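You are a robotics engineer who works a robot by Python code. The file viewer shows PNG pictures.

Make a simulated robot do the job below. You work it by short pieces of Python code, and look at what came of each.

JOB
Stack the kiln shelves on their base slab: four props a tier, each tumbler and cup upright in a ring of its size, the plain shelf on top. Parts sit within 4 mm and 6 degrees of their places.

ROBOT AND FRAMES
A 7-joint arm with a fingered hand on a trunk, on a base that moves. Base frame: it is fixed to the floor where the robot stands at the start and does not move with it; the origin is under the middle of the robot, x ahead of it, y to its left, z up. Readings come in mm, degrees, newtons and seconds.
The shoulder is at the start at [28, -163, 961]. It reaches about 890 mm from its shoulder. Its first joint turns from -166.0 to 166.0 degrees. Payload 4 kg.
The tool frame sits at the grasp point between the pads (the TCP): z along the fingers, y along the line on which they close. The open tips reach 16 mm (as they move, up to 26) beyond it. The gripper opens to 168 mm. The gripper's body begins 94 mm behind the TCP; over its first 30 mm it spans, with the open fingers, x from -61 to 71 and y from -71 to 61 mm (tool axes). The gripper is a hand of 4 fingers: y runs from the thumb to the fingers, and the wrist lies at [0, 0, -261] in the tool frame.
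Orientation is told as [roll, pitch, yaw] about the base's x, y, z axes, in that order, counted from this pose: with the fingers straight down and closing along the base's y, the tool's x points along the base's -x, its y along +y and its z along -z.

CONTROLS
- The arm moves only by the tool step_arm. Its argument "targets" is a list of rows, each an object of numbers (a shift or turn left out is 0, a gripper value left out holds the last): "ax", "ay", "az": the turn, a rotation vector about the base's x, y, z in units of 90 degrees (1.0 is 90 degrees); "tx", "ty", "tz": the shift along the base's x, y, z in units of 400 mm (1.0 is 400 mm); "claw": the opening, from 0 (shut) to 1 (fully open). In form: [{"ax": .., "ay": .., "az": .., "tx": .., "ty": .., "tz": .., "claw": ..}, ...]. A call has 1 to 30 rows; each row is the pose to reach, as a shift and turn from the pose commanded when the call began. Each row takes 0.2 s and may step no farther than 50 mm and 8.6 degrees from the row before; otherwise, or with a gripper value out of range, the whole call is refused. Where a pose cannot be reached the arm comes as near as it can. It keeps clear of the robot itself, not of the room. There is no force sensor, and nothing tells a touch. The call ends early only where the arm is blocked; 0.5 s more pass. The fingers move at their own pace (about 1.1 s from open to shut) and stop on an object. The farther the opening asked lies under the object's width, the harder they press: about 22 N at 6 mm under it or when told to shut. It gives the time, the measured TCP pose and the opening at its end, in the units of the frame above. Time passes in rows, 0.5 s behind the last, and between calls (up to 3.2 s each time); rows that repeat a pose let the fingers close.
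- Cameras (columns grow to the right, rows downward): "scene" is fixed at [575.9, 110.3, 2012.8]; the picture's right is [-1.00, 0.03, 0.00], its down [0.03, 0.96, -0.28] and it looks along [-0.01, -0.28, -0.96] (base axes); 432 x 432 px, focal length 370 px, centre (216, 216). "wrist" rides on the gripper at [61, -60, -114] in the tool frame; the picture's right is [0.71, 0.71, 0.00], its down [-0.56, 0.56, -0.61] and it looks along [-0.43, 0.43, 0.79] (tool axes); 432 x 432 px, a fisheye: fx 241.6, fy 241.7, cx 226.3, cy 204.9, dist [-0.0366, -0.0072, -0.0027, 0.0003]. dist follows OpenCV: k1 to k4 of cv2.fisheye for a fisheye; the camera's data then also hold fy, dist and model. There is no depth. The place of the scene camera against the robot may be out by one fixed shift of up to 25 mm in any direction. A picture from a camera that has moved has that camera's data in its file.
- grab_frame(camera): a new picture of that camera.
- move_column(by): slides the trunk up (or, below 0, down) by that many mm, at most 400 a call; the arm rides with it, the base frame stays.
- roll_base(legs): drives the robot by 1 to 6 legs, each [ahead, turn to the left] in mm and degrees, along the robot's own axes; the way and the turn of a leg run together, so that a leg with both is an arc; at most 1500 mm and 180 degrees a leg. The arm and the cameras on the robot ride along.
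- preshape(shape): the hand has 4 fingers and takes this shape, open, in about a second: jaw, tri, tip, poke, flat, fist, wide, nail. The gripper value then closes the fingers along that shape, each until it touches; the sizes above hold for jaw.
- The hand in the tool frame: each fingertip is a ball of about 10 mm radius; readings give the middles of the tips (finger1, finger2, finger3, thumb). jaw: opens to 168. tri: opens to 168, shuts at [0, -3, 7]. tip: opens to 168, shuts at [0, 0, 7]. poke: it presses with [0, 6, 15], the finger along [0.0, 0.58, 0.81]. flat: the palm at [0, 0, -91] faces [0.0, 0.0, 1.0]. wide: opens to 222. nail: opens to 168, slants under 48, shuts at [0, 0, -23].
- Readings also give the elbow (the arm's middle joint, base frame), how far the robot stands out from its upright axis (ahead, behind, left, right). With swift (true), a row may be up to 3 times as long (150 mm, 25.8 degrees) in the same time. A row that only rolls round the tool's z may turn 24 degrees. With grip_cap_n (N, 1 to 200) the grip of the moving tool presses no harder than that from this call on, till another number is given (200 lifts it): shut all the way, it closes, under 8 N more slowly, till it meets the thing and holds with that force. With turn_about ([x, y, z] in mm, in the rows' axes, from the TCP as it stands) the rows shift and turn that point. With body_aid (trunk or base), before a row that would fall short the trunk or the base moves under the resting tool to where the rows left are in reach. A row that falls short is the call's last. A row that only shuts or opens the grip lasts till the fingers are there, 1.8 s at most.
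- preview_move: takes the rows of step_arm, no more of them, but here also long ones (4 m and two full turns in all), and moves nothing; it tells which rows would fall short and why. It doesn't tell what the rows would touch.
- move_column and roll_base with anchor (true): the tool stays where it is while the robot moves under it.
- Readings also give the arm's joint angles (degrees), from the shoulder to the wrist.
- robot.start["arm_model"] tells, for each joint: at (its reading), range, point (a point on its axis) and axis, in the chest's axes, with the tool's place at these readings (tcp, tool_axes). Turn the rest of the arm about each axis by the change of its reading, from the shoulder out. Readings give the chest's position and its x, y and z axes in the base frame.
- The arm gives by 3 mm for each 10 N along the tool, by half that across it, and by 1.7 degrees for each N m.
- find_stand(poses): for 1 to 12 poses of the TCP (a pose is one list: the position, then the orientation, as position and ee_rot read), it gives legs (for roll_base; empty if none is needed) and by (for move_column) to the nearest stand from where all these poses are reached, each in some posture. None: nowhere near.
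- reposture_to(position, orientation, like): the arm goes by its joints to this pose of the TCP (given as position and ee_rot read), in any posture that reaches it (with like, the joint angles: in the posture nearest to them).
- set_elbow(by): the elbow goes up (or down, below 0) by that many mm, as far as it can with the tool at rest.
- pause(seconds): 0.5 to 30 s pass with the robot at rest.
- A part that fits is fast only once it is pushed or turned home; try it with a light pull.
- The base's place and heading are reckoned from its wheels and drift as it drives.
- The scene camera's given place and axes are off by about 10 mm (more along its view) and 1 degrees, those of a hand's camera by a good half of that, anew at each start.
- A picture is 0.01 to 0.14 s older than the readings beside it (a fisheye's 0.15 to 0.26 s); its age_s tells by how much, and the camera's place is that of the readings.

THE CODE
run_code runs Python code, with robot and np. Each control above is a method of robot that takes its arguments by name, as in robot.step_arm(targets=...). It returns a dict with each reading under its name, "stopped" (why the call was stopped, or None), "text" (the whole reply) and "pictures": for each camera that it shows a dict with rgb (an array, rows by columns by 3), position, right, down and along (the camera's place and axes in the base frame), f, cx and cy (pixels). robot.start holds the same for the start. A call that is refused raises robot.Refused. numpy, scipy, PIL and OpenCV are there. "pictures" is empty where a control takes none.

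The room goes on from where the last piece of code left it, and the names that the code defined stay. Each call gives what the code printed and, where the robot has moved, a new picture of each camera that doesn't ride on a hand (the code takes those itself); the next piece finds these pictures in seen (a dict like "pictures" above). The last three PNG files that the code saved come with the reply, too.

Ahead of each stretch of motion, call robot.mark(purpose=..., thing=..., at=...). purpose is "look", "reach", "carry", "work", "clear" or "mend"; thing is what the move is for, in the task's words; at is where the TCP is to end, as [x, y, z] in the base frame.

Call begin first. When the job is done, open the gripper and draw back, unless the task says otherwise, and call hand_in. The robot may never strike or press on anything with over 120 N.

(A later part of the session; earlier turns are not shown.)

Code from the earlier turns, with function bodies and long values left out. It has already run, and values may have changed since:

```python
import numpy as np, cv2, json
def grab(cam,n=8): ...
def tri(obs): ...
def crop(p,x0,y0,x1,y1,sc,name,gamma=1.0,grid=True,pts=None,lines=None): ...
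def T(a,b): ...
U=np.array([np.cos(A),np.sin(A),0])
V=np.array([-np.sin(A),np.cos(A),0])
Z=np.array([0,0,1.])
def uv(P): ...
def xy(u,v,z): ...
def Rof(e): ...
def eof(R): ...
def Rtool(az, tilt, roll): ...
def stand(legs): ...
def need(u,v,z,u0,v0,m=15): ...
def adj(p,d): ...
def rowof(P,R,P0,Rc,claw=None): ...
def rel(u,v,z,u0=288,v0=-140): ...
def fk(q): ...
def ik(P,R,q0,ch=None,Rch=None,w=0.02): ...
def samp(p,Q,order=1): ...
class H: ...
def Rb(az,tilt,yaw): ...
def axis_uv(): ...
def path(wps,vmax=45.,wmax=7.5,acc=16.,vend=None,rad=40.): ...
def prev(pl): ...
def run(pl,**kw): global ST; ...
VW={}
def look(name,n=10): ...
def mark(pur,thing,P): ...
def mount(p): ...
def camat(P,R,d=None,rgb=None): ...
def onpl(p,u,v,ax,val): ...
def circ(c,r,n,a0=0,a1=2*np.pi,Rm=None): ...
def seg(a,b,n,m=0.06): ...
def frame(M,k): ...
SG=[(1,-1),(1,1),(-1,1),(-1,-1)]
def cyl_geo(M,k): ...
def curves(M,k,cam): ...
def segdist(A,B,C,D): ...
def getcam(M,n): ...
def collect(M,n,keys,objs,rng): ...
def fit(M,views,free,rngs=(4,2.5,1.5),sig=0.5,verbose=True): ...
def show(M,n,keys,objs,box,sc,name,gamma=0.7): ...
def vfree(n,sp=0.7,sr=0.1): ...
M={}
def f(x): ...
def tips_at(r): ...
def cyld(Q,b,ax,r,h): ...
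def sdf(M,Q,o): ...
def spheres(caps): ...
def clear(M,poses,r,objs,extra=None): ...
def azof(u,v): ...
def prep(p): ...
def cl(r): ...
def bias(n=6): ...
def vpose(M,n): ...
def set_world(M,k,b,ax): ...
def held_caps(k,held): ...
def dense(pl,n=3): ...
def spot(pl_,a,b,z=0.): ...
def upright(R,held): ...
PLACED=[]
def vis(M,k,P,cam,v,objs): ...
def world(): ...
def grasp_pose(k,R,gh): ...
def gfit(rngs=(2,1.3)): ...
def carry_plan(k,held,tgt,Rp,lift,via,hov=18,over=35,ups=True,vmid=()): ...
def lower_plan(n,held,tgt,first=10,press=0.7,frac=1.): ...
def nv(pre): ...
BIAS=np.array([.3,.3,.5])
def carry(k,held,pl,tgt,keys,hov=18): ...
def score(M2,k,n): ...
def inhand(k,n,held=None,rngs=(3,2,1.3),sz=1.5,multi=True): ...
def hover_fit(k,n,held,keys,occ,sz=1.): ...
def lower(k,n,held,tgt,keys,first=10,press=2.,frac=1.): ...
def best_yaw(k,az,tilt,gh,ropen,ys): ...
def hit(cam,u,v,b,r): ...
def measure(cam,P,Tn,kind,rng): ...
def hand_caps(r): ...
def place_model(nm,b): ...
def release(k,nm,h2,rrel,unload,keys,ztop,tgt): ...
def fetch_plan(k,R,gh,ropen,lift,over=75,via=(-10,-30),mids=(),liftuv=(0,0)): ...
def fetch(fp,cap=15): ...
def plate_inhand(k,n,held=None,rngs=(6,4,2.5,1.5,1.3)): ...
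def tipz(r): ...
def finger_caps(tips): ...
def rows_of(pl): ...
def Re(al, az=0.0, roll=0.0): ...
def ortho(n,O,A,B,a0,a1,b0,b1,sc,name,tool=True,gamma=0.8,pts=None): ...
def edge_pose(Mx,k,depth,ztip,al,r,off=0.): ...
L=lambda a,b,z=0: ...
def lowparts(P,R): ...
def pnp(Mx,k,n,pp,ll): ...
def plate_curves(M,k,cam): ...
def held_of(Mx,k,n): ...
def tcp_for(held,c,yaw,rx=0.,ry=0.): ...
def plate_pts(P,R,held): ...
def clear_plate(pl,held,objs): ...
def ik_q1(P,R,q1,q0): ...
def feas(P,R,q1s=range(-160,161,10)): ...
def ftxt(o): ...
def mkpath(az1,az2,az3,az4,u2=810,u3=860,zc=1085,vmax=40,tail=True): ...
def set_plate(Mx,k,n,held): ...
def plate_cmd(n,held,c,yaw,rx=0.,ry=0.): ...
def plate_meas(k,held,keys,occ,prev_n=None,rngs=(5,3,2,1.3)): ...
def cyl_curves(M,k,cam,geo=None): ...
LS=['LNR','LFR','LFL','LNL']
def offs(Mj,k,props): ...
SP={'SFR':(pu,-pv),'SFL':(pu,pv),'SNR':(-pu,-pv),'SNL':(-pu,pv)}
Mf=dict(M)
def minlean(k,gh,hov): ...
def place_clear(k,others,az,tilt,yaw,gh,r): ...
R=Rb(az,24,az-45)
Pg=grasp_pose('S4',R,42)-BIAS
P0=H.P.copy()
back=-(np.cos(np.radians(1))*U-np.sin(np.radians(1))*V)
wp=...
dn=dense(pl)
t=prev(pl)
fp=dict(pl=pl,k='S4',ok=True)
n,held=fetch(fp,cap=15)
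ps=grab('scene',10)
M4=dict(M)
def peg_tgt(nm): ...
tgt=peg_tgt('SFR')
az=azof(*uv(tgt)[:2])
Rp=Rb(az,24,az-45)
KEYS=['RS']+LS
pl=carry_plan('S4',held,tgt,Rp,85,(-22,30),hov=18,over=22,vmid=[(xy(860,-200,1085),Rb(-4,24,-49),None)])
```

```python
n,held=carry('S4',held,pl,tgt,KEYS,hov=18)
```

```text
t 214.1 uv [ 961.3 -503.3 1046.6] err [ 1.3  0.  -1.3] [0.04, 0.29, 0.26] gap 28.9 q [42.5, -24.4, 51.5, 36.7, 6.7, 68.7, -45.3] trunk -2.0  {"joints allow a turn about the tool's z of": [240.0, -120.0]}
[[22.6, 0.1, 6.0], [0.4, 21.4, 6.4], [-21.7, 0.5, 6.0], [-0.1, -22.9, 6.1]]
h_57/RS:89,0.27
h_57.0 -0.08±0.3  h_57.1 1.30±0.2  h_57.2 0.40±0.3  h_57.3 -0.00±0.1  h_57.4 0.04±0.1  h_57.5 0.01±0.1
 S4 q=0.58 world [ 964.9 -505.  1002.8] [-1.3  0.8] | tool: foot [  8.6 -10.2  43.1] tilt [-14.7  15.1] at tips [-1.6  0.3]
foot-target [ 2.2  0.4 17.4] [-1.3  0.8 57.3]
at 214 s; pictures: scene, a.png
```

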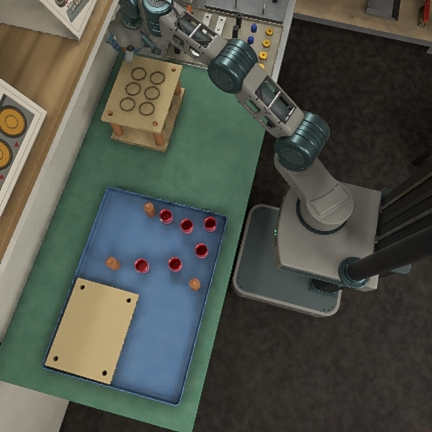

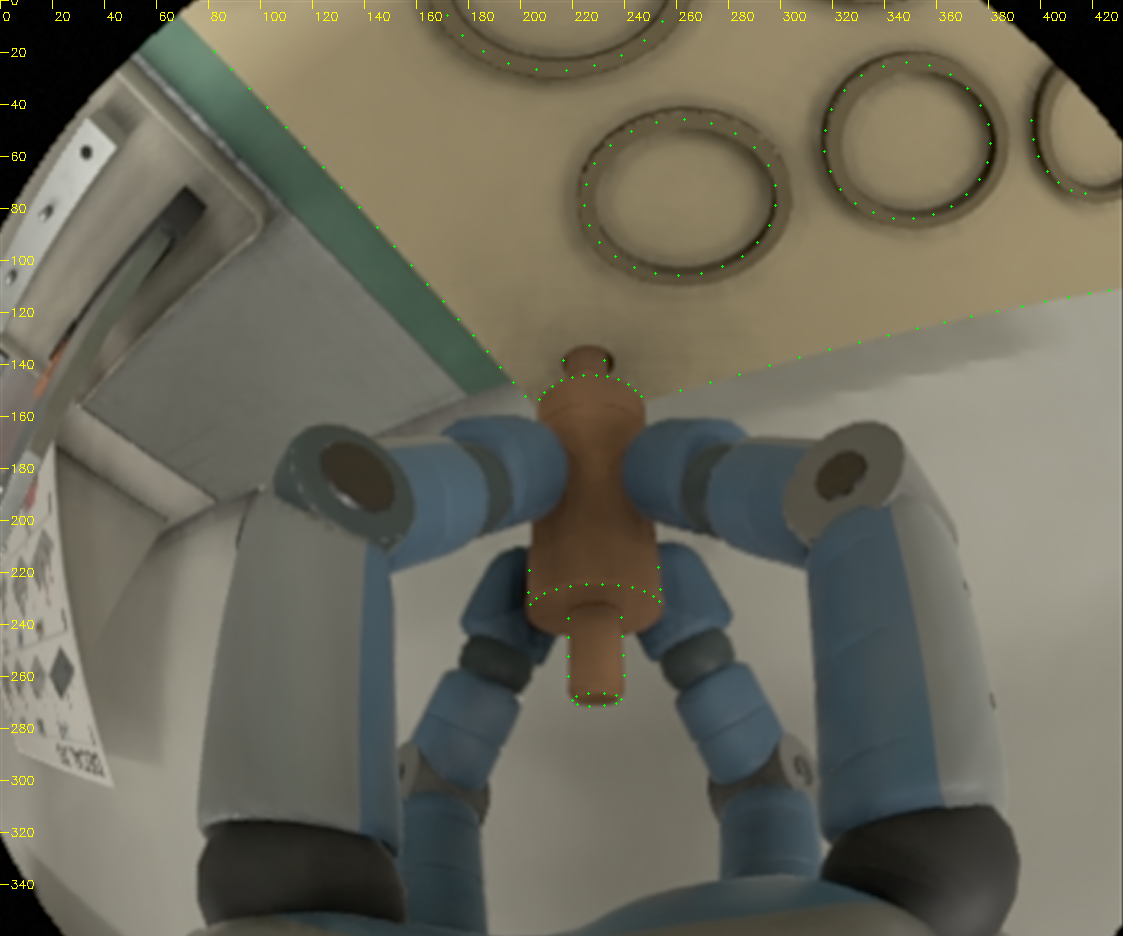

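```python
_pc2=plate_curves
def plate_curves(M,k,cam):
    if k!='RS' or cam.get('model')!='fisheye': return _pc2(M,k,cam)
    c,Rm=frame(M,k); q=(cam['position']-c)@Rm
    if q[2]<30: return _pc2(M,k,cam)
    L=lambda a,b,z=0: c+Rm@[a,b,z]; out=[]
    cs=[L(a*M['SH.hu'],b*M['SH.hv']) for a,b in SG]
    for i in range(4): out.append(seg(cs[i],cs[(i+1)%4],30)+('e',0.6))
    for a in(-1,1):
        for b in(-1,0,1):
            P,T=circ(L(a*M['SH.ru'],b*M['SH.rv'],M['SH.tz']),M['SH.tr'],24,Rm=Rm); nn=np.cross(T,P-cam['position']); nn/=np.linalg.norm(nn,axis=1)[:,None]
            out+=[(P+s_*M['SH.rho']*nn,T,'e',.55) for s_ in(-1,1)]
    return out
M.update({'SH.tz':1.2,'SH.tr':22.3,'SH.rho':2.4})
M7=dict(M); fit(M7,{n:(['RS'],PLACED)},vfree(n,1.5,.12)+['SH.tz','SH.tr','SH.rho'],rngs=(3,2,1.3),verbose=2)
show(M7,n,['RS','LFR'],PLACED,(150,0,432,180),3.9,'a.png')
crop(VW[n],195,115,260,175,15,'b.png',0.6)
```

```text
h_57/RS:171,0.16
h_57.0 0.73±0.2  h_57.1 -0.27±0.1  h_57.2 -1.28±0.2  h_57.3 0.01±0.1  h_57.4 -0.09±0.1  h_57.5 -0.02±0.1  SH.tz 2.74±0.3  SH.tr 22.40±0.1  SH.rho 2.50±0.1
at 214 s; pictures: a.png, b.png
```

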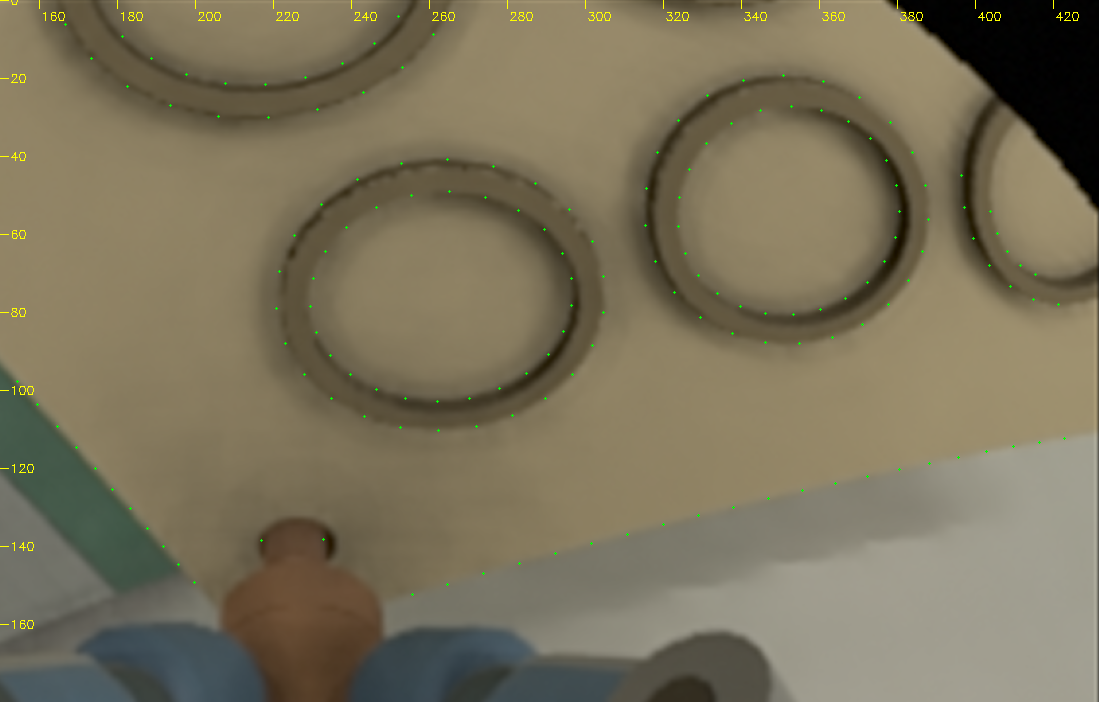

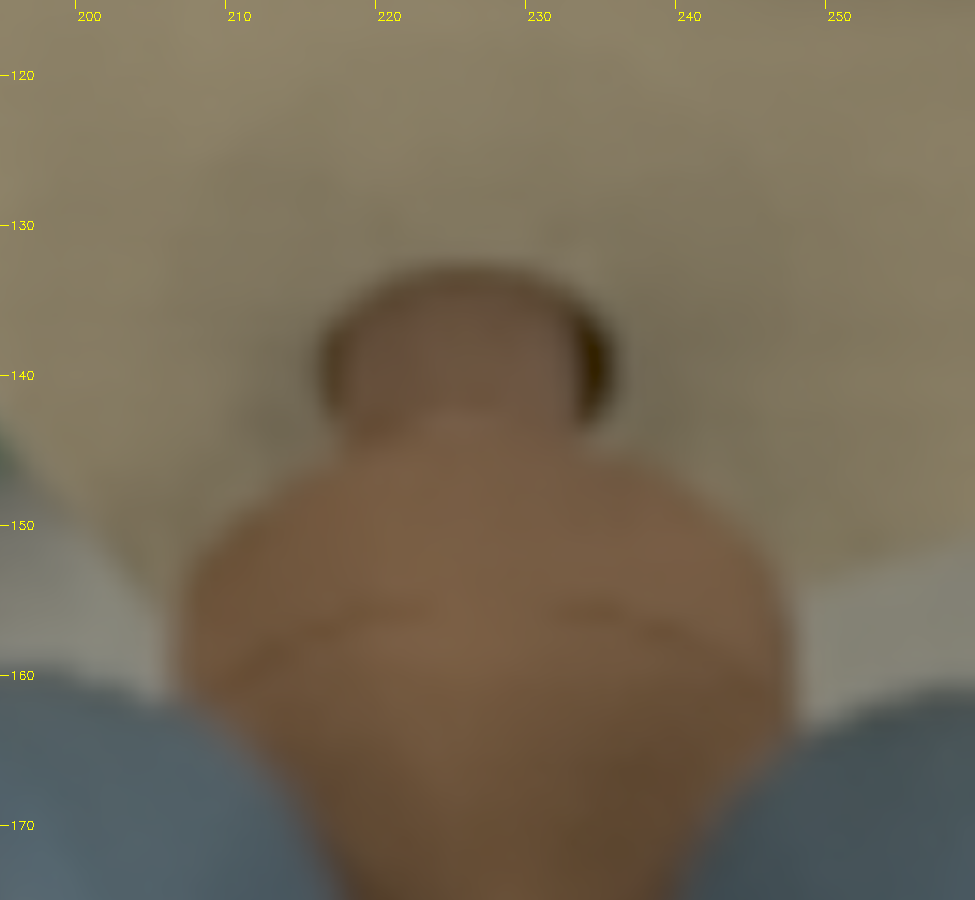

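```python
def plate_curves(M,k,cam):
    if k!='RS' or cam.get('model')!='fisheye': return _pc2(M,k,cam)
    c,Rm=frame(M,k); q=(cam['position']-c)@Rm
    if q[2]<30: return _pc2(M,k,cam)
    L=lambda a,b,z=0: c+Rm@[a,b,z]; out=[]
    cs=[L(a*M['SH.hu'],b*M['SH.hv']) for a,b in SG]
    for i in range(4): out.append(seg(cs[i],cs[(i+1)%4],30)+('e',0.6))
    for a in(-1,1):
        for b in(-1,0,1):
            C=L(a*M['SH.ru'],b*M['SH.rv'])
            for r,s_ in ((M['SH.ro'],1),(M['SH.ri'],-1)):
                P,T=circ(C,r,24,Rm=Rm); facing=s_*((P-C)*(cam['position']-P)).sum(1)>0
                out.append((P+np.where(facing,0,M['SH.rh'])[:,None]*Rm[:,2],T,'e',.55))
    for a,b in SG:
        C=L(a*M['pu'],b*M['pv']); d=(cam['position']-C)@Rm; a0=np.arctan2(d[1],d[0]); out.append(circ(C,M['SH.hr'],12,a0-1.7,a0+1.7,Rm)+('e',0.8))
    return out
M.update({'SH.ro':24.4,'SH.ri':20.3,'SH.rh':3.})
OCC=lambda: [o for o in PLACED if o[0] not in 'LT']
M7=dict(M); fit(M7,{n:(['RS'],OCC())},vfree(n,1.5,.12)+['SH.ro','SH.ri','SH.rh'],rngs=(3,2,1.3),verbose=2)
show(M7,n,['RS'],OCC(),(150,0,432,180),3.9,'a.png')
```

```text
h_57/RS:182,0.24
h_57.0 0.68±0.2  h_57.1 -0.35±0.1  h_57.2 -1.42±0.2  h_57.3 -0.03±0.1  h_57.4 -0.13±0.1  h_57.5 -0.01±0.1  SH.ro 24.17±0.1  SH.ri 20.60±0.1  SH.rh 4.52±0.4
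at 214 s; pictures: a.png
```

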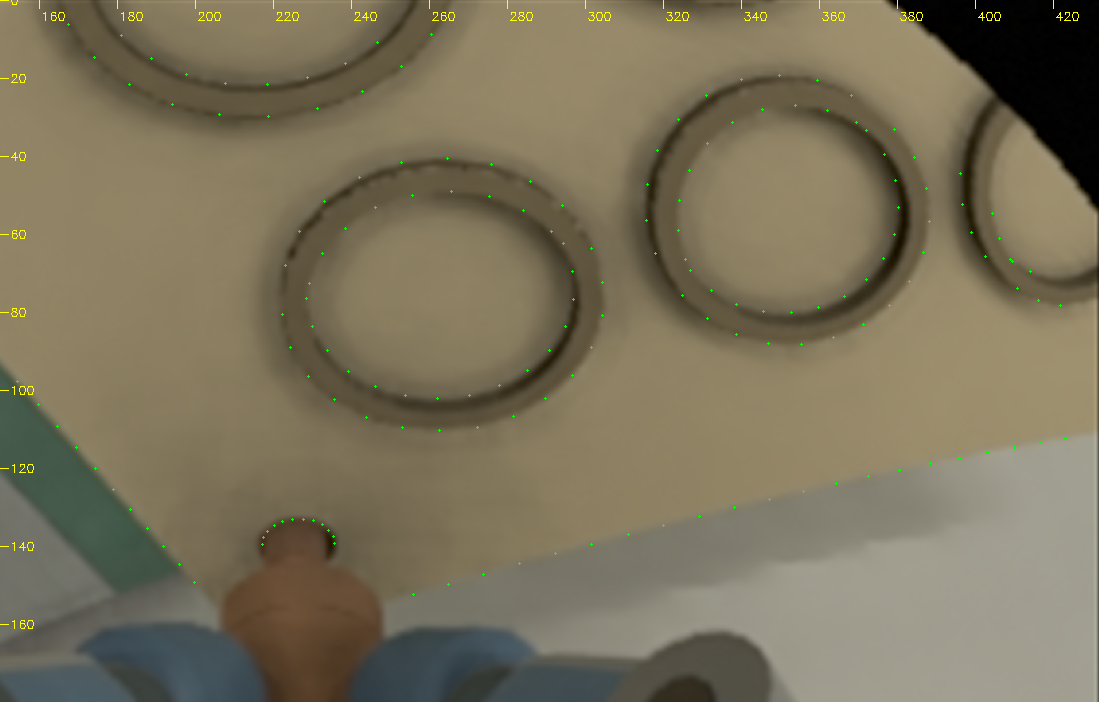

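```python
M.update({'SH.ro':24.2,'SH.ri':20.6,'SH.rh':4.3})
def hover_fit(k,n,held,keys,occ,sz=1.):
    VW[n]['held']=(k,held); prep(VW[n]); fit(M,{n:(keys,OCC())},vfree(n,1.5,.12),rngs=(4,2.5,1.3),verbose=2)
    held=inhand(k,n,held,sz=sz); VW[n]['held']=(k,held); P,R=vpose(M,n)
    return held,P+R@held[0],R@held[1]
KEYS=['RS']
tgt=xy(962.5,-505.1,985.4)
held,b,ax=hover_fit('S4',n,held,KEYS,None); print('foot-target',uv(b-tgt),uv(ax)*57.3)
show(inhand.M,n,['S4'],['S4'],(160,110,300,290),5.5,'b.png')
n2,h2,b=lower('S4',n,held,tgt,KEYS,first=11,press=1.5)
```

```text
h_57/RS:182,0.25
h_57.0 0.66±0.2  h_57.1 -0.38±0.1  h_57.2 -1.48±0.2  h_57.3 -0.03±0.1  h_57.4 -0.14±0.1  h_57.5 -0.01±0.1
 S4 q=0.55 world [ 966.2 -506.4 1001.5] [-3.4  1.7] | tool: foot [  8.5 -10.1  42.6] tilt [-13.3  13.6] at tips [-0.5 -0.9]
foot-target [ 3.7 -1.3 16.1] [-3.4  1.7 57.2]
8 every row is in reach
t 216.2 uv [ 959.1 -503.1 1031.5] err [0.1 0.2 1. ] [0.11, 0.1, 0.19] gap 28.9 q [36.4, -15.7, 57.2, 28.3, 3.9, 75.3, -45.0] trunk -2.0  {"joints allow a turn about the tool's z of": [240.0, -120.0]}
[[22.6, 0.1, 6.0], [-0.4, 20.1, 5.8], [-21.7, 0.5, 6.0], [-0.1, -22.9, 6.1]]
d_58/RS:172,0.25
d_58.0 1.19±0.2  d_58.1 -1.14±0.1  d_58.2 -0.97±0.2  d_58.3 0.02±0.1  d_58.4 -0.12±0.1  d_58.5 -0.04±0.1
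 S4 q=0.54 world [ 962.4 -506.2  985.7] [ 1.5 -0.8] | tool: foot [  8.4 -10.   43.3] tilt [-14.3  14.9] at tips [-1.5  0.4]
foot-target [-0.1 -1.1  0.3] [ 1.5 -0.8 57.3]
at 216 s; pictures: scene, b.png, a.png
```

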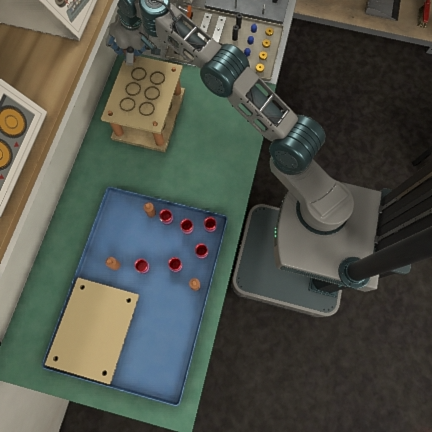

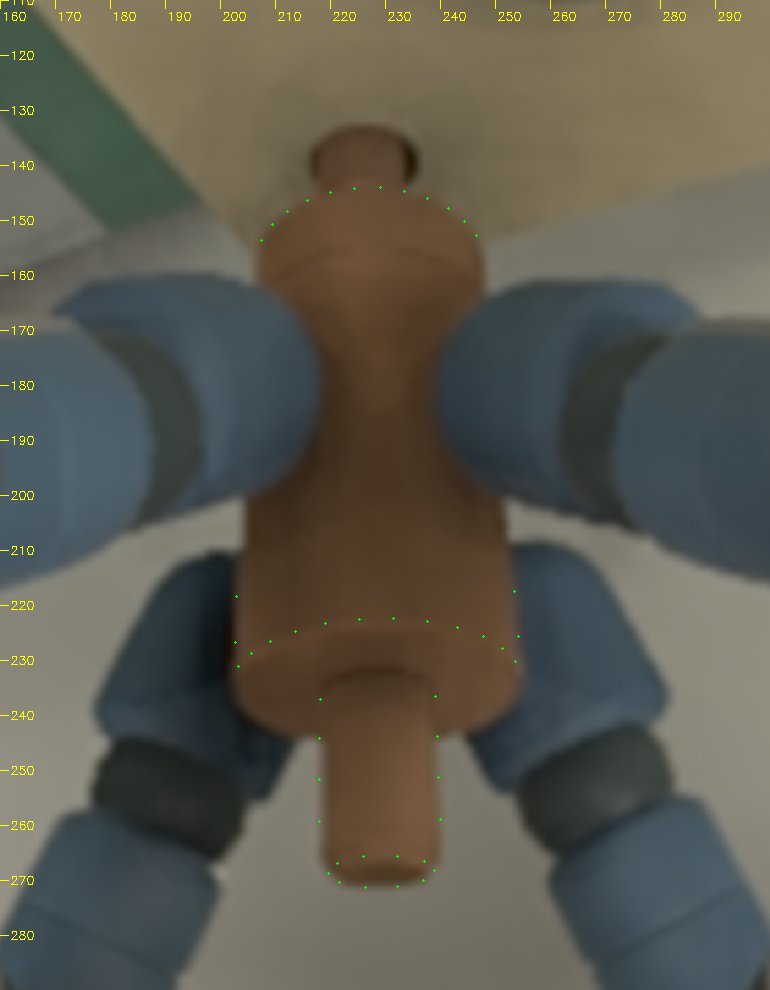

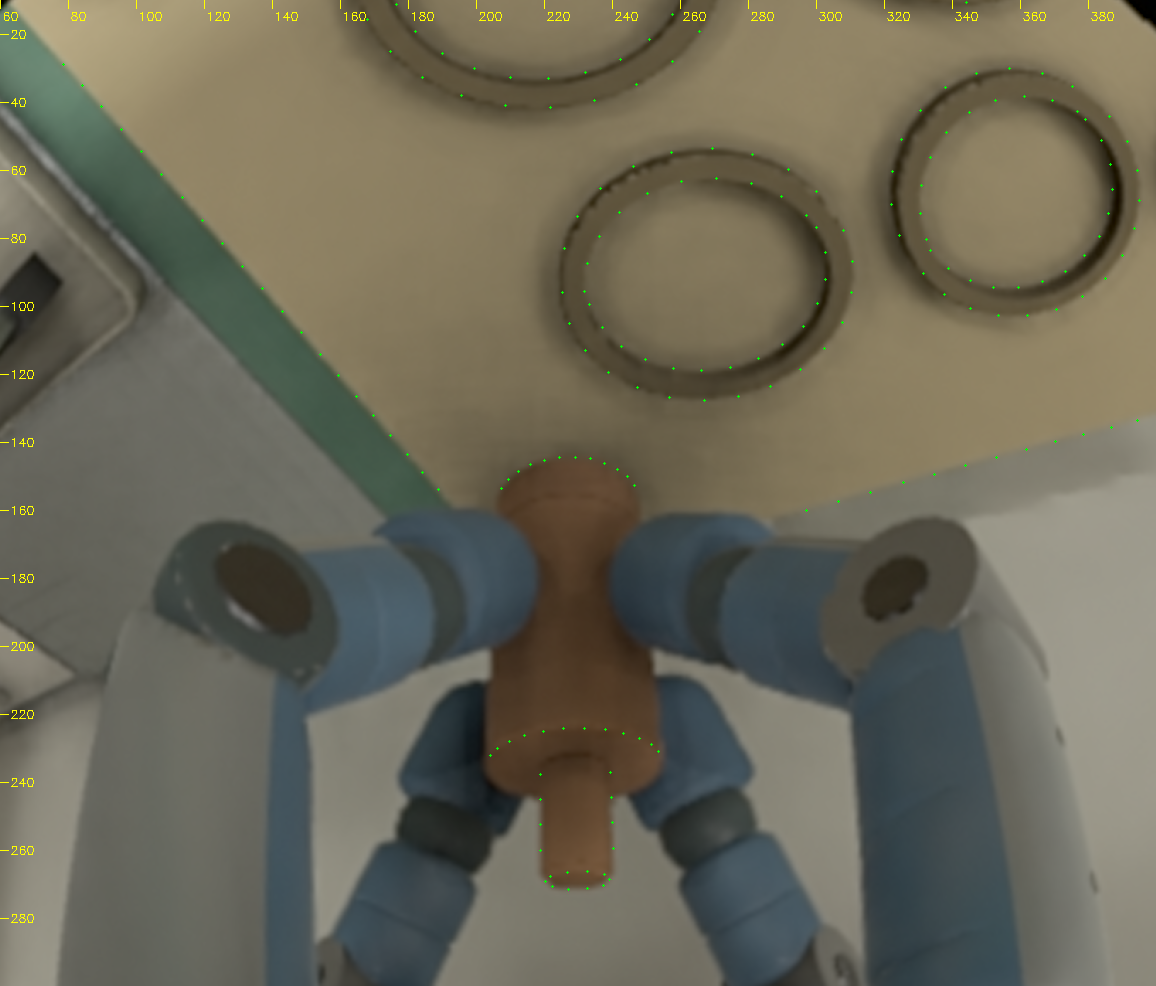

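```python
n,b,ax=release('S4','SFR',h2,36,1.0,KEYS,985.4,tgt)
for k in ['C6','C5','C1']:
    az=azof(M[k+'.u'],M[k+'.v']); best_yaw(k,az,12,32,37,range(-120,31,15))
for k in ['CFR']:
    print([(y,)+place_clear(k,['SFR'],-25,12,y,32,34) for y in range(-130,21,10)])
```

```text
t 217.2 uv [ 959.7 -503.9 1029.5] err [ 0.6 -0.5 -1. ] [0.11, 0.2, 0.26] gap 54.7 q [36.4, -15.6, 57.3, 28.3, 3.9, 75.2, -44.9] trunk -2.0  {"joints allow a turn about the tool's z of": [240.0, -120.0]}
r_59/RS:166,0.25
r_59.0 1.45±0.2  r_59.1 -1.36±0.1  r_59.2 -1.69±0.2  r_59.3 0.00±0.1  r_59.4 -0.13±0.1  r_59.5 -0.06±0.1
 S4 q=0.69 world [ 962.6 -506.5  986.2] [ 0.9 -0.3] | tool: foot [  7.5 -10.1  40.9] tilt [-13.7  14.4] at tips [-1.3 -0.7]
free: foot-target [ 0.1 -1.4  0.8] [ 0.9 -0.3 57.3]
C6 [(-120, (36.3, 'S2')), (-105, (26.5, 'C5')), (-90, (16.8, 'C5')), (-75, (12.9, 'C5')), (-60, (16.2, 'C5')), (-45, (25.8, 'C5')), (-30, (36.3, 'S2')), (-15, (26.5, 'C5')), (0, (16.8, 'C5')), (15, (12.9, 'C5')), (30, (16.2, 'C5'))]
C5 [(-120, (0.2, 'S3')), (-105, (8.2, 'S3')), (-90, (20.8, 'S3')), (-75, (14.0, 'C4')), (-60, (5.4, 'C4')), (-45, (-0.3, 'S3')), (-30, (0.2, 'S3')), (-15, (8.2, 'S3')), (0, (20.8, 'S3')), (15, (14.0, 'C4')), (30, (5.4, 'C4'))]
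C1 [(-120, (-3.6, 'C2')), (-105, (-9.9, 'S1')), (-90, (-9.7, 'S1')), (-75, (-1.1, 'S1')), (-60, (9.8, 'S1')), (-45, (6.9, 'C2')), (-30, (-3.6, 'C2')), (-15, (-9.9, 'S1')), (0, (-9.7, 'S1')), (15, (-1.1, 'S1')), (30, (9.8, 'S1'))]
[(-130, -4.4, 'SFR'), (-120, -0.5, 'SFR'), (-110, 5.4, 'SFR'), (-100, 12.4, 'SFR'), (-90, 15.2, 'RS'), (-80, 9.7, 'SFR'), (-70, 3.5, 'SFR'), (-60, -1.9, 'SFR'), (-50, -4.9, 'SFR'), (-40, -4.4, 'SFR'), (-30, -0.5, 'SFR'), (-20, 5.4, 'SFR'), (-10, 12.4, 'SFR'), (0, 15.2, 'RS'), (10, 9.7, 'SFR'), (20, 3.5, 'SFR')]
at 217 s; pictures: scene, a.png
```

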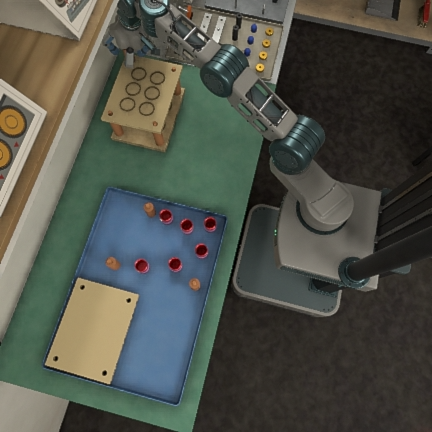

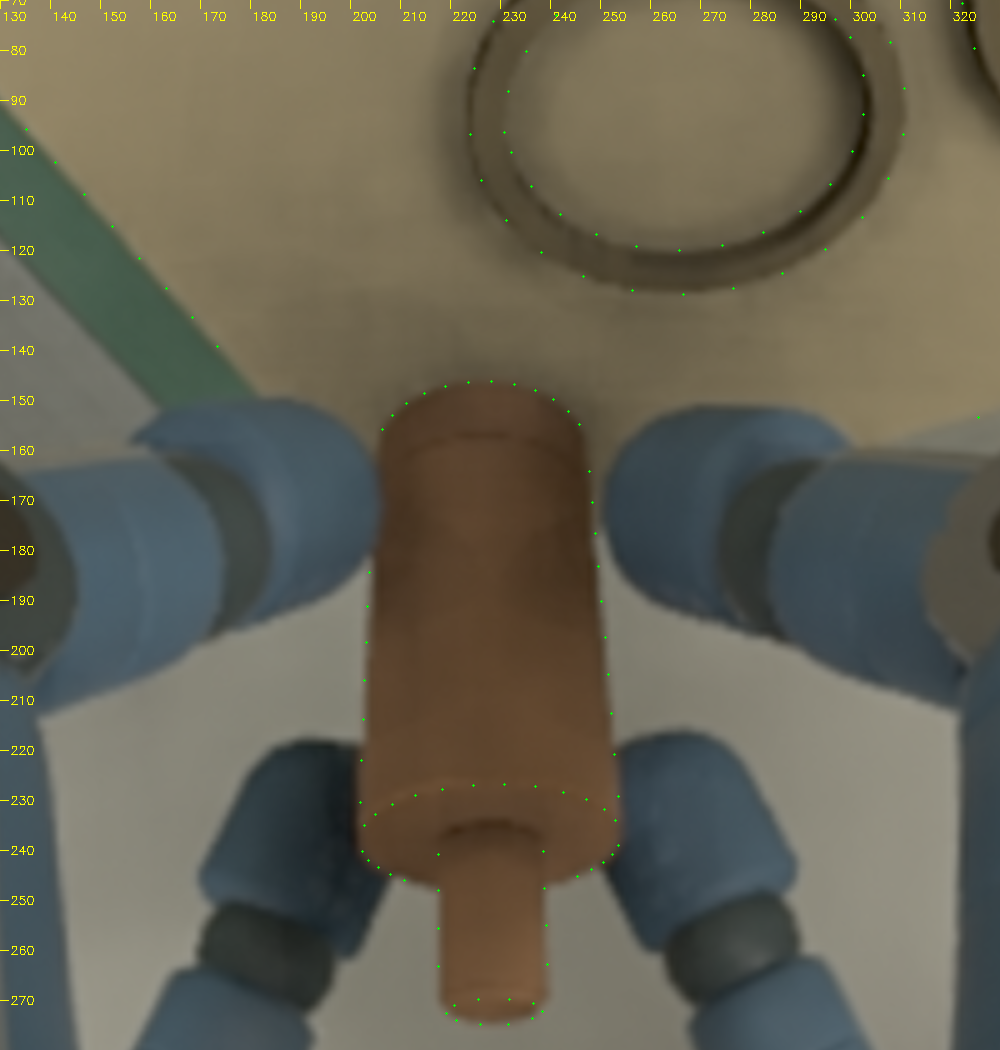

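```python
Mf.update({k:v for k,v in M.items() if k.startswith('SFR.')})
az=azof(M['C6.u'],M['C6.v']); R=Rb(az,12,az-65)
fp=fetch_plan('C6',R,32,38,62,over=85,via=(0,-40),mids=[(xy(880,-330,1085),Rb(-15,20,-65),None)],liftuv=(-3,2))
if fp['ok']: n,held=fetch(fp,cap=12)
```

```text
22 leave (24.1, 'RS') (6.7, 'SFR') others (33.5, 'C5') self (6.5, 'C6')
every row is in reach
t 222.2 uv [756.4 118.9 891.7] err [1.  1.2 1.4] [0.09, -0.05, 0.14] gap 56.6 q [14.8, -64.0, 32.7, 99.1, 4.4, 36.7, -10.3] trunk -2.0  {"joints allow a turn about the tool's z of": [180.0, -160.0]}
t 224.1 uv [756.4 118.8 891.6] err [1.  1.1 1.3] [0.17, 0.01, 0.14] gap 36.9 q [14.8, -64.0, 32.7, 99.1, 4.4, 36.7, -10.3] trunk -2.0  {"joints allow a turn about the tool's z of": [180.0, -160.0]}
[[27.6, 0.1, 6.0], [0.1, 24.0, 6.2], [-24.5, 0.2, 6.5], [0.2, -26.1, 6.3]]
g_60/S1:43,0.13 g_60/S2:52,0.15 g_60/C1:27,0.20 g_60/C5:14,0.16 g_60/PS:16,0.68
g_60.0 0.31±0.1  g_60.1 0.40±0.1  g_60.2 -0.99±0.1  g_60.3 0.05±0.1  g_60.4 0.04±0.1  g_60.5 -0.04±0.0
 C6 q=0.85 world [757.8 120.2 854.4] [-1.9 -1.1] | tool: foot [ 3.  -5.1 35.4] tilt [-3.9  8.9] at tips [ 1.  -0.5]
was 758.9 119.3
at 224 s; pictures: scene, g.png
```

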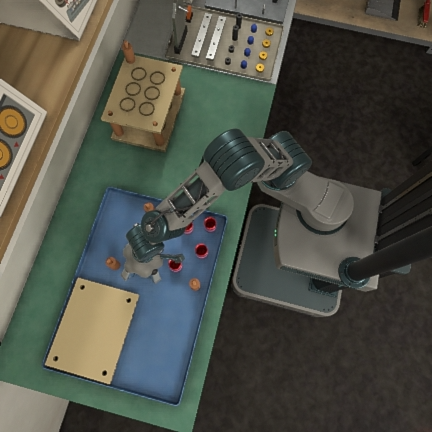

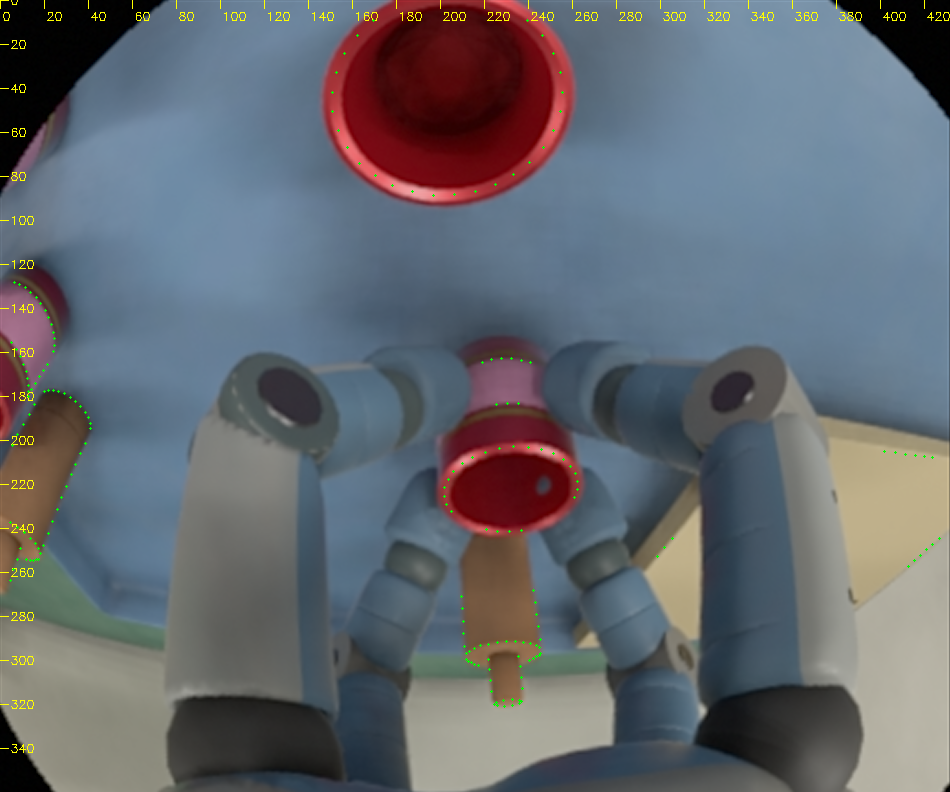

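```python
k='C6'; tgt=spot('RS',*SP['CFR']); az=azof(*uv(tgt)[:2]); Rp=Rb(az,12,az-65)
pl=carry_plan(k,held,tgt,Rp,95,(-18,22),hov=14,over=22,vmid=[(xy(840,-190,1068),Rb(-3,13,-68),None)])
t=prev(pl)
if 'every' in t: n,held=carry(k,held,pl,tgt,KEYS,hov=14)
```

```text
18 every row is in reach clear (13.5, 'RS')
t 228.2 uv [ 921.3 -461.8 1035. ] err [-0.1 -0.6  0.2] [0.2, -0.18, 0.22] gap 36.2 q [32.1, -11.7, 49.8, 38.9, 0.4, 81.4, -22.9] trunk -2.0  {"joints allow a turn about the tool's z of": [230.0, -150.0]}
[[27.6, 0.1, 6.0], [0.1, 24.0, 6.2], [-24.5, 0.2, 6.5], [0.2, -26.1, 6.3]]
h_61/RS:282,0.24
h_61.0 1.54±0.1  h_61.1 -0.33±0.1  h_61.2 -1.75±0.2  h_61.3 0.00±0.1  h_61.4 -0.02±0.1  h_61.5 0.01±0.1
 C6 q=0.79 world [ 924.9 -461.1  997.6] [-1.2 -0.4] | tool: foot [ 3.1 -4.3 35.7] tilt [-4.1  7.9] at tips [ 0.9 -0.2]
foot-target [ 2.9 -0.9 12.2] [-1.2 -0.4 57.3]
at 228 s; pictures: scene, a.png
```

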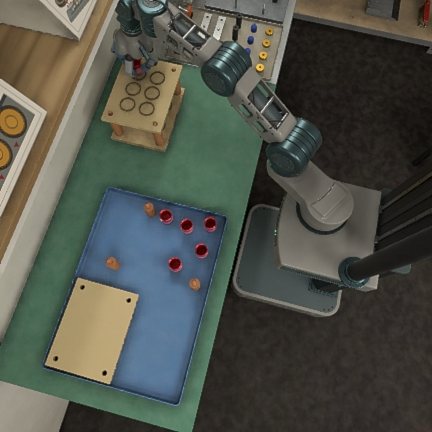

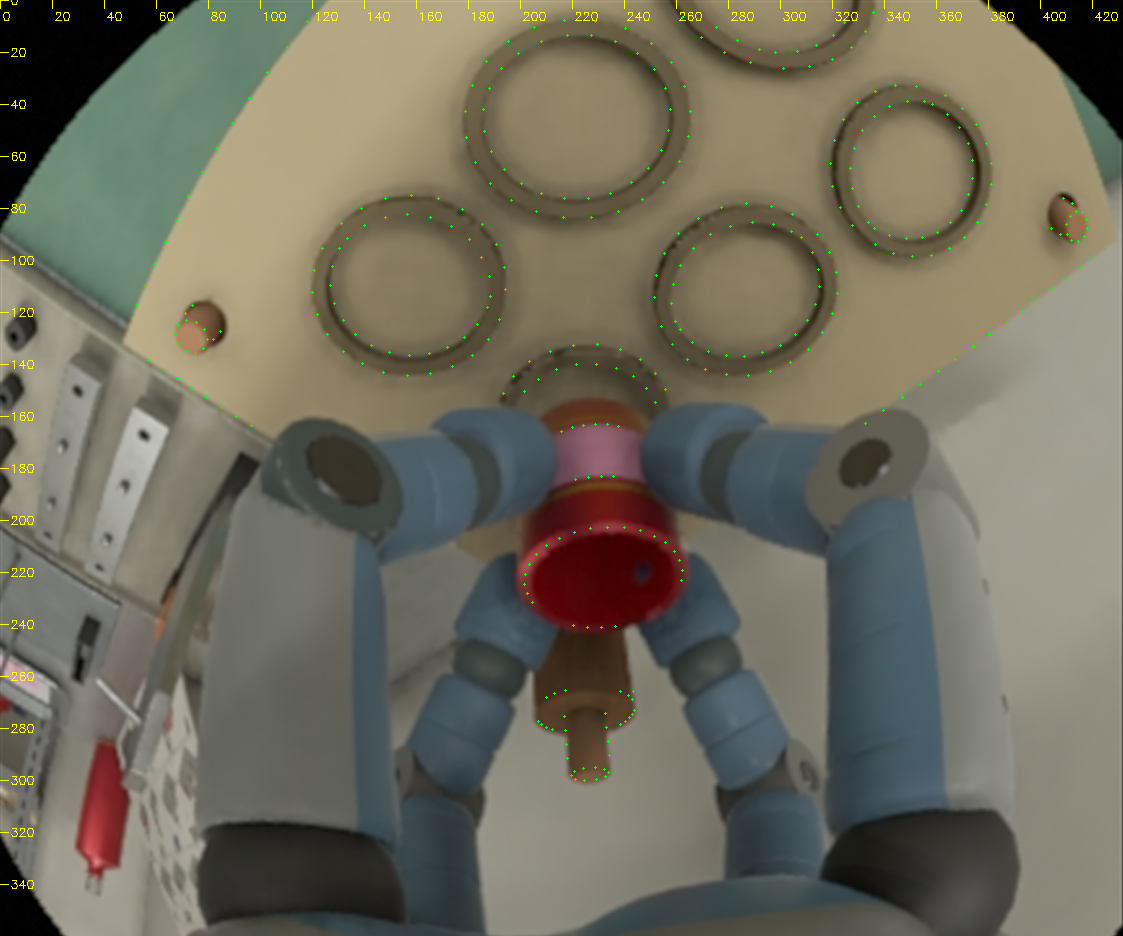

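```python
n2,h2,b=lower(k,n,held,tgt,KEYS,first=7,press=1.0)
```

```text
4 every row is in reach
t 229.5 uv [ 919.3 -460.6 1023.2] err [ 0.  -0.7  1.5] [0.14, -0.01, -0.08] gap 36.2 q [30.2, -10.6, 50.4, 40.1, 6.7, 80.7, -28.1] trunk -2.0  {"joints allow a turn about the tool's z of": [230.0, -140.0]}
[[27.6, 0.1, 6.0], [0.1, 24.0, 6.2], [-24.5, 0.2, 6.5], [0.2, -26.1, 6.3]]
d_62/RS:268,0.29
d_62.0 0.69±0.1  d_62.1 -0.36±0.1  d_62.2 -0.84±0.2  d_62.3 0.02±0.1  d_62.4 -0.06±0.1  d_62.5 -0.05±0.1
 C6 q=0.78 world [ 922.5 -460.2  986.1] [-0.2 -0.2] | tool: foot [ 3.  -3.8 35.7] tilt [-4.3  7.5] at tips [0.8 0.1]
foot-target [0.5 0.  0.7] [-0.2 -0.2 57.3]
at 230 s; pictures: scene, a.png
```

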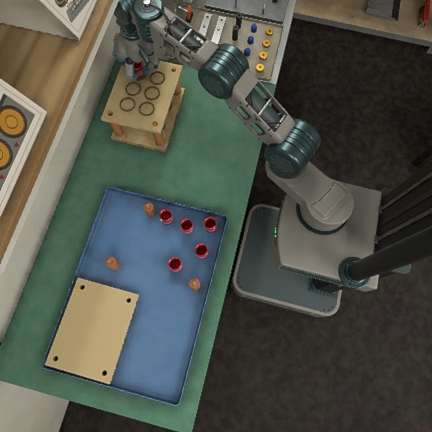

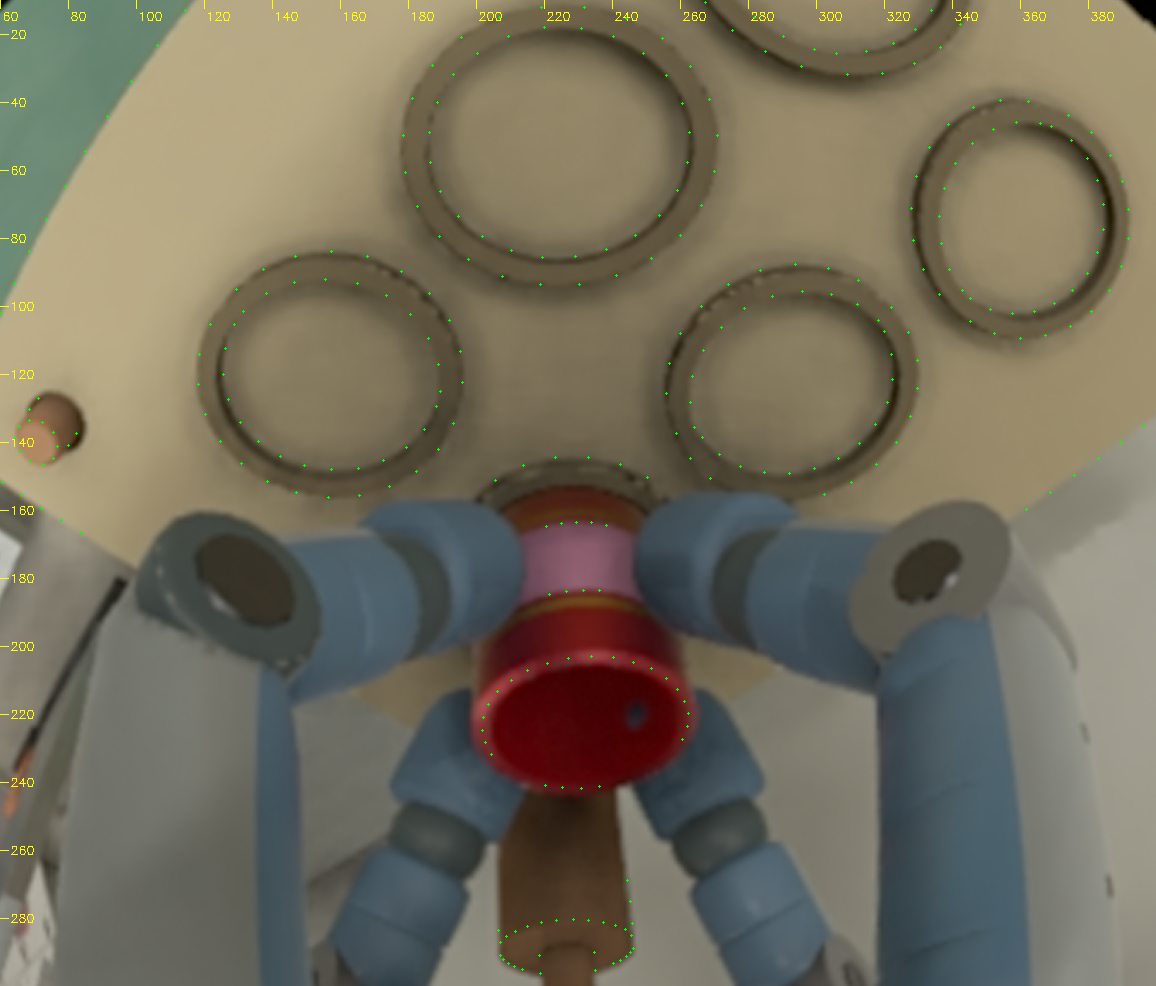

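```python
n,b,ax=release(k,'CFR',h2,35,0.5,KEYS,985.4,tgt)
good=np.linalg.norm((b-tgt)[:2])<2.5 and abs(b[2]-tgt[2])<2 and np.degrees(np.linalg.norm(ax[:2]))<2.5
k='C5'; az=azof(M[k+'.u'],M[k+'.v']); R=Rb(az,7,az-28)
fp=fetch_plan(k,R,32,38,50,over=85,via=(15,-35),mids=[(xy(850,-300,1078),Rb(-12,11,-62),None)],liftuv=(-2,1))
print(good,fp['ok'])
if good and fp['ok']: n,held=fetch(fp,cap=12)
```

```text
t 230.8 uv [ 919.6 -460.5 1022.3] err [ 0.3 -0.5  0.6] [0.27, 0.05, -0.09] gap 52.0 q [30.1, -10.6, 50.5, 40.2, 6.9, 80.7, -28.3] trunk -2.0  {"joints allow a turn about the tool's z of": [230.0, -140.0]}
r_63/RS:250,0.28
r_63.0 0.63±0.1  r_63.1 -0.51±0.1  r_63.2 -1.17±0.2  r_63.3 -0.01±0.1  r_63.4 -0.03±0.1  r_63.5 -0.07±0.1
 C6 q=0.71 world [ 922.7 -460.1  986. ] [-0.5 -0.5] | tool: foot [ 2.8 -3.3 34.5] tilt [-4.5  7.1] at tips [0.5 0.3]
free: foot-target [0.6 0.1 0.6] [-0.5 -0.5 57.3]
20 leave (15.0, 'SFR') (3.4, 'CFR') others (24.0, 'C4') self (7.3, 'C5')
every row is in reach
True True
t 235.5 uv [661.1  90.1 891. ] err [0.4 0.9 0.4] [-0.08, 0.09, 0.04] gap 53.6 q [-53.7, 31.2, 10.6, 133.2, -1.6, 29.4, -73.0] trunk -2.0  {"joints allow a turn about the tool's z of": [250.0, -110.0]}
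t 237.0 uv [661.2  90.1 890.9] err [0.5 0.9 0.3] [-0.08, 0.09, 0.04] gap 30.5 q [-53.7, 31.2, 10.6, 133.2, -1.6, 29.4, -73.0] trunk -2.0  {"joints allow a turn about the tool's z of": [250.0, -110.0]}
[[24.3, -0.7, 6.8], [-0.4, 26.6, 7.8], [-26.4, 0.7, 5.3], [-0.1, -24.8, 7.3]]
g_64/S1:6,0.10 g_64/C1:59,0.19 g_64/C2:70,0.22 g_64/C4:64,0.45 g_64/S3:10,0.75 g_64/PS:43,0.36
g_64.0 -0.00±0.1  g_64.1 -0.70±0.1  g_64.2 -0.97±0.1  g_64.3 -0.00±0.1  g_64.4 -0.10±0.1  g_64.5 -0.03±0.0
 C5 q=0.74 world [663.3  91.2 853.9] [-0.4 -0.4] | tool: foot [ 2.3 -0.3 35.7] tilt [-5.7  2.9] at tips [-0.6  1.3]
was 662.9 91.9
at 237 s; pictures: scene, a.png, g.png
```

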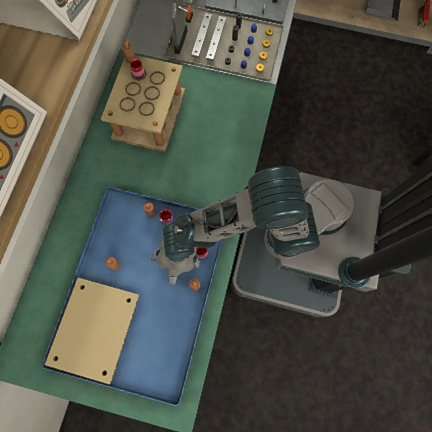

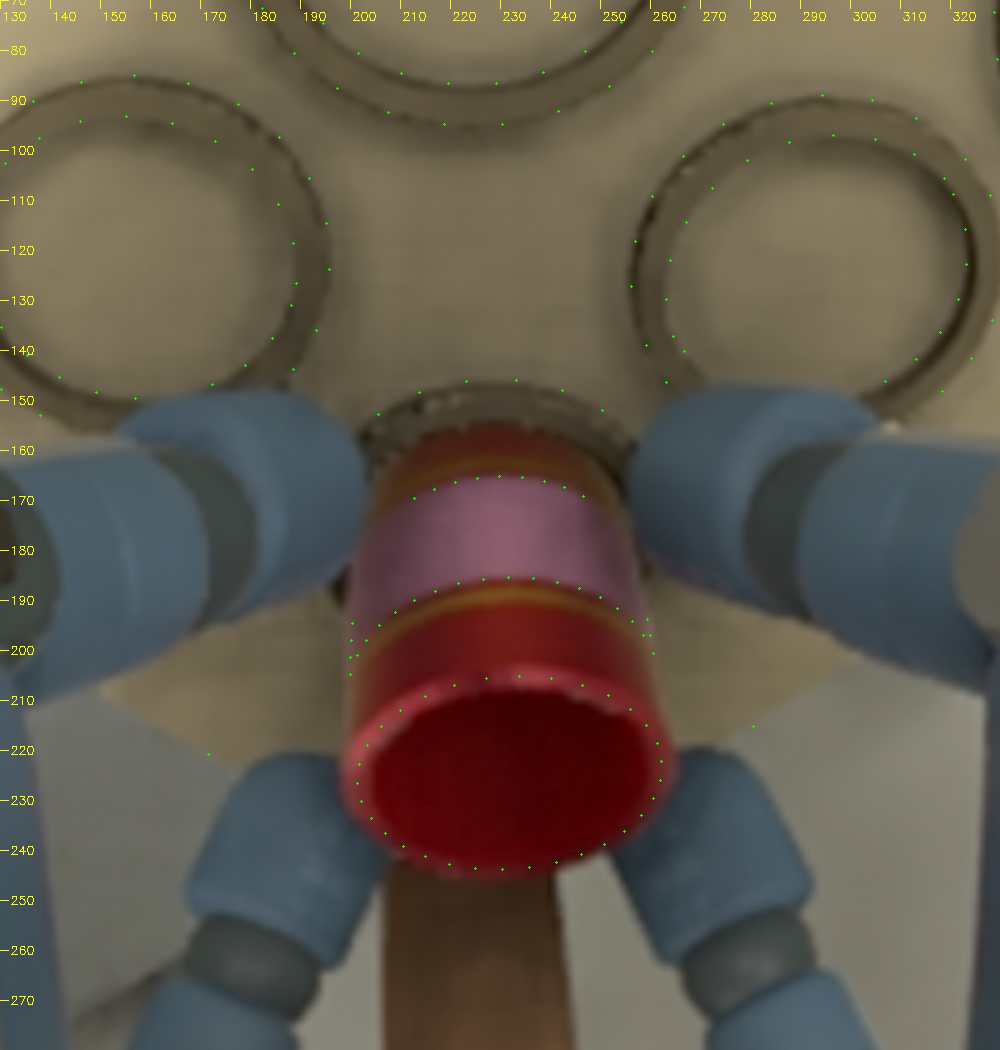

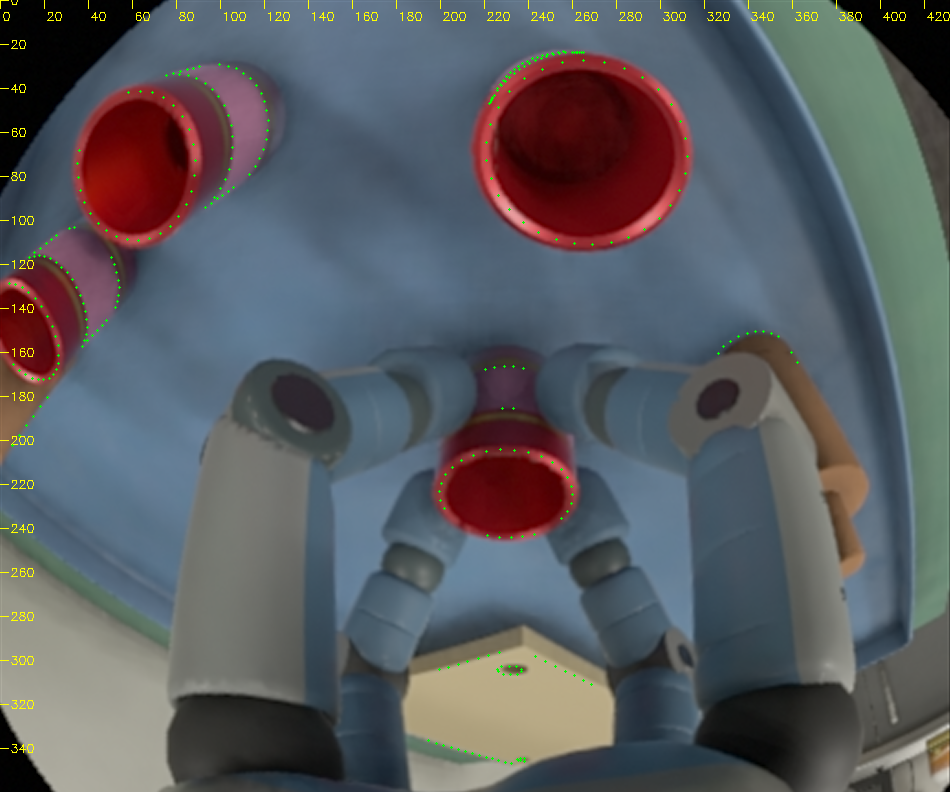

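```python
def carry2(k,held,nm,tilt,dyaw,via,over,hov,mid,lift=95,tgt=None):
    tgt=spot('RS',*SP[nm]) if tgt is None else tgt; az=azof(*uv(tgt)[:2]); Rp=upright(Rb(az,tilt,az+dyaw),held)
    Ph=tgt+hov*Z-Rp@held[0]-np.array([1.2,-.5,-1.2])
    pl=path([(H.P+Z*lift,H.R,None),(xy(*mid),Rb(azof(*mid[:2]),tilt+1,azof(*mid[:2])+dyaw),None),(Ph+Z*over+xy(*via,0),Rp,None),(Ph,Rp,None,22)],rad=40)
    r=cyl_geo(M,k)[2]; dn=dense(pl); oth=[o for o in world() if o!=k]
    c1=clear(M,dn[2:],r+7,oth,held_caps(k,held)); c2=clear(M,[(Ph-Z*hov,Rp),(Ph,Rp)],34,[o for o in oth if o[0] not in 'L' and o!='RS']); t=prev(pl)
    print(len(pl),t,'clear',c1,'at release',c2)
    return dict(pl=pl,tgt=tgt,hov=hov,ok='every' in t and c1[0]>4 and c2[0]>3 and len(pl)<=30)
def place2(k,held,cp,first,press):
    n,held=carry(k,held,cp['pl'],cp['tgt'],KEYS,hov=cp['hov'])
    P,Rv=vpose(M,n); e=P+Rv@held[0]-cp['tgt']
    if inhand.q<0.6 or np.linalg.norm(e[:2])>5 or np.degrees(np.linalg.norm((Rv@held[1])[:2]))>5: print('CHECK'); return n,held,None
    return lower(k,n,held,cp['tgt'],KEYS,first=first,press=press)
cp=carry2(k,held,'CFM',7,-28,(-15,22),25,14,(820,-190,1070)); tgt=cp['tgt']
if cp['ok']: n2,h2,b=place2(k,held,cp,7,1.0)
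```

```text
18 every row is in reach clear (11.4, 'CFR') at release (7.4, 'CFR')
t 241.1 uv [ 920.2 -403.  1036.6] err [ 0.5 -0.9  0.3] [0.08, 0.11, -0.28] gap 30.2 q [5.4, 18.4, 47.9, 41.7, -4.7, 84.2, -62.3] trunk -2.0  {"joints allow a turn about the tool's z of": [230.0, -140.0]}
[[24.5, -0.7, 7.0], [-0.4, 26.6, 7.8], [-26.4, 0.7, 5.3], [-0.1, -24.8, 7.3]]
h_65/RS:254,0.23
h_65.0 1.51±0.1  h_65.1 1.10±0.1  h_65.2 -1.20±0.2  h_65.3 0.04±0.1  h_65.4 0.03±0.1  h_65.5 -0.00±0.1
 C5 q=0.68 world [ 924.1 -402.1 1000.1] [-0.1  0.8] | tool: foot [ 1.5  0.1 35.7] tilt [-4.9  3.3] at tips [-1.   1.8]
foot-target [ 1.2  0.  14.7] [-0.1  0.8 57.3]
4 every row is in reach
t 242.3 uv [ 918.9 -402.2 1022.9] err [0.3 0.4 2.3] [-0.06, 0.07, -0.14] gap 30.7 q [5.0, 19.5, 47.6, 44.9, -6.6, 81.4, -61.0] trunk -2.0  {"joints allow a turn about the tool's z of": [230.0, -150.0]}
[[24.2, 0.4, 6.4], [-0.4, 26.6, 7.8], [-24.9, 0.3, 6.2], [-0.1, -24.8, 7.3]]
d_66/RS:234,0.24
d_66.0 -0.54±0.1  d_66.1 -1.16±0.1  d_66.2 -0.60±0.2  d_66.3 -0.03±0.1  d_66.4 0.07±0.1  d_66.5 -0.06±0.1
 C5 q=0.56 world [ 921.1 -403.4  990.5] [-1.9  0.7] | tool: foot [ 2.2 -1.2 31.3] tilt [-3.3  2.2] at tips [ 0.7 -0.2]
foot-target [-1.9 -1.3  5.1] [-1.9  0.7 57.3]
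at 242 s; pictures: scene, a.png
```

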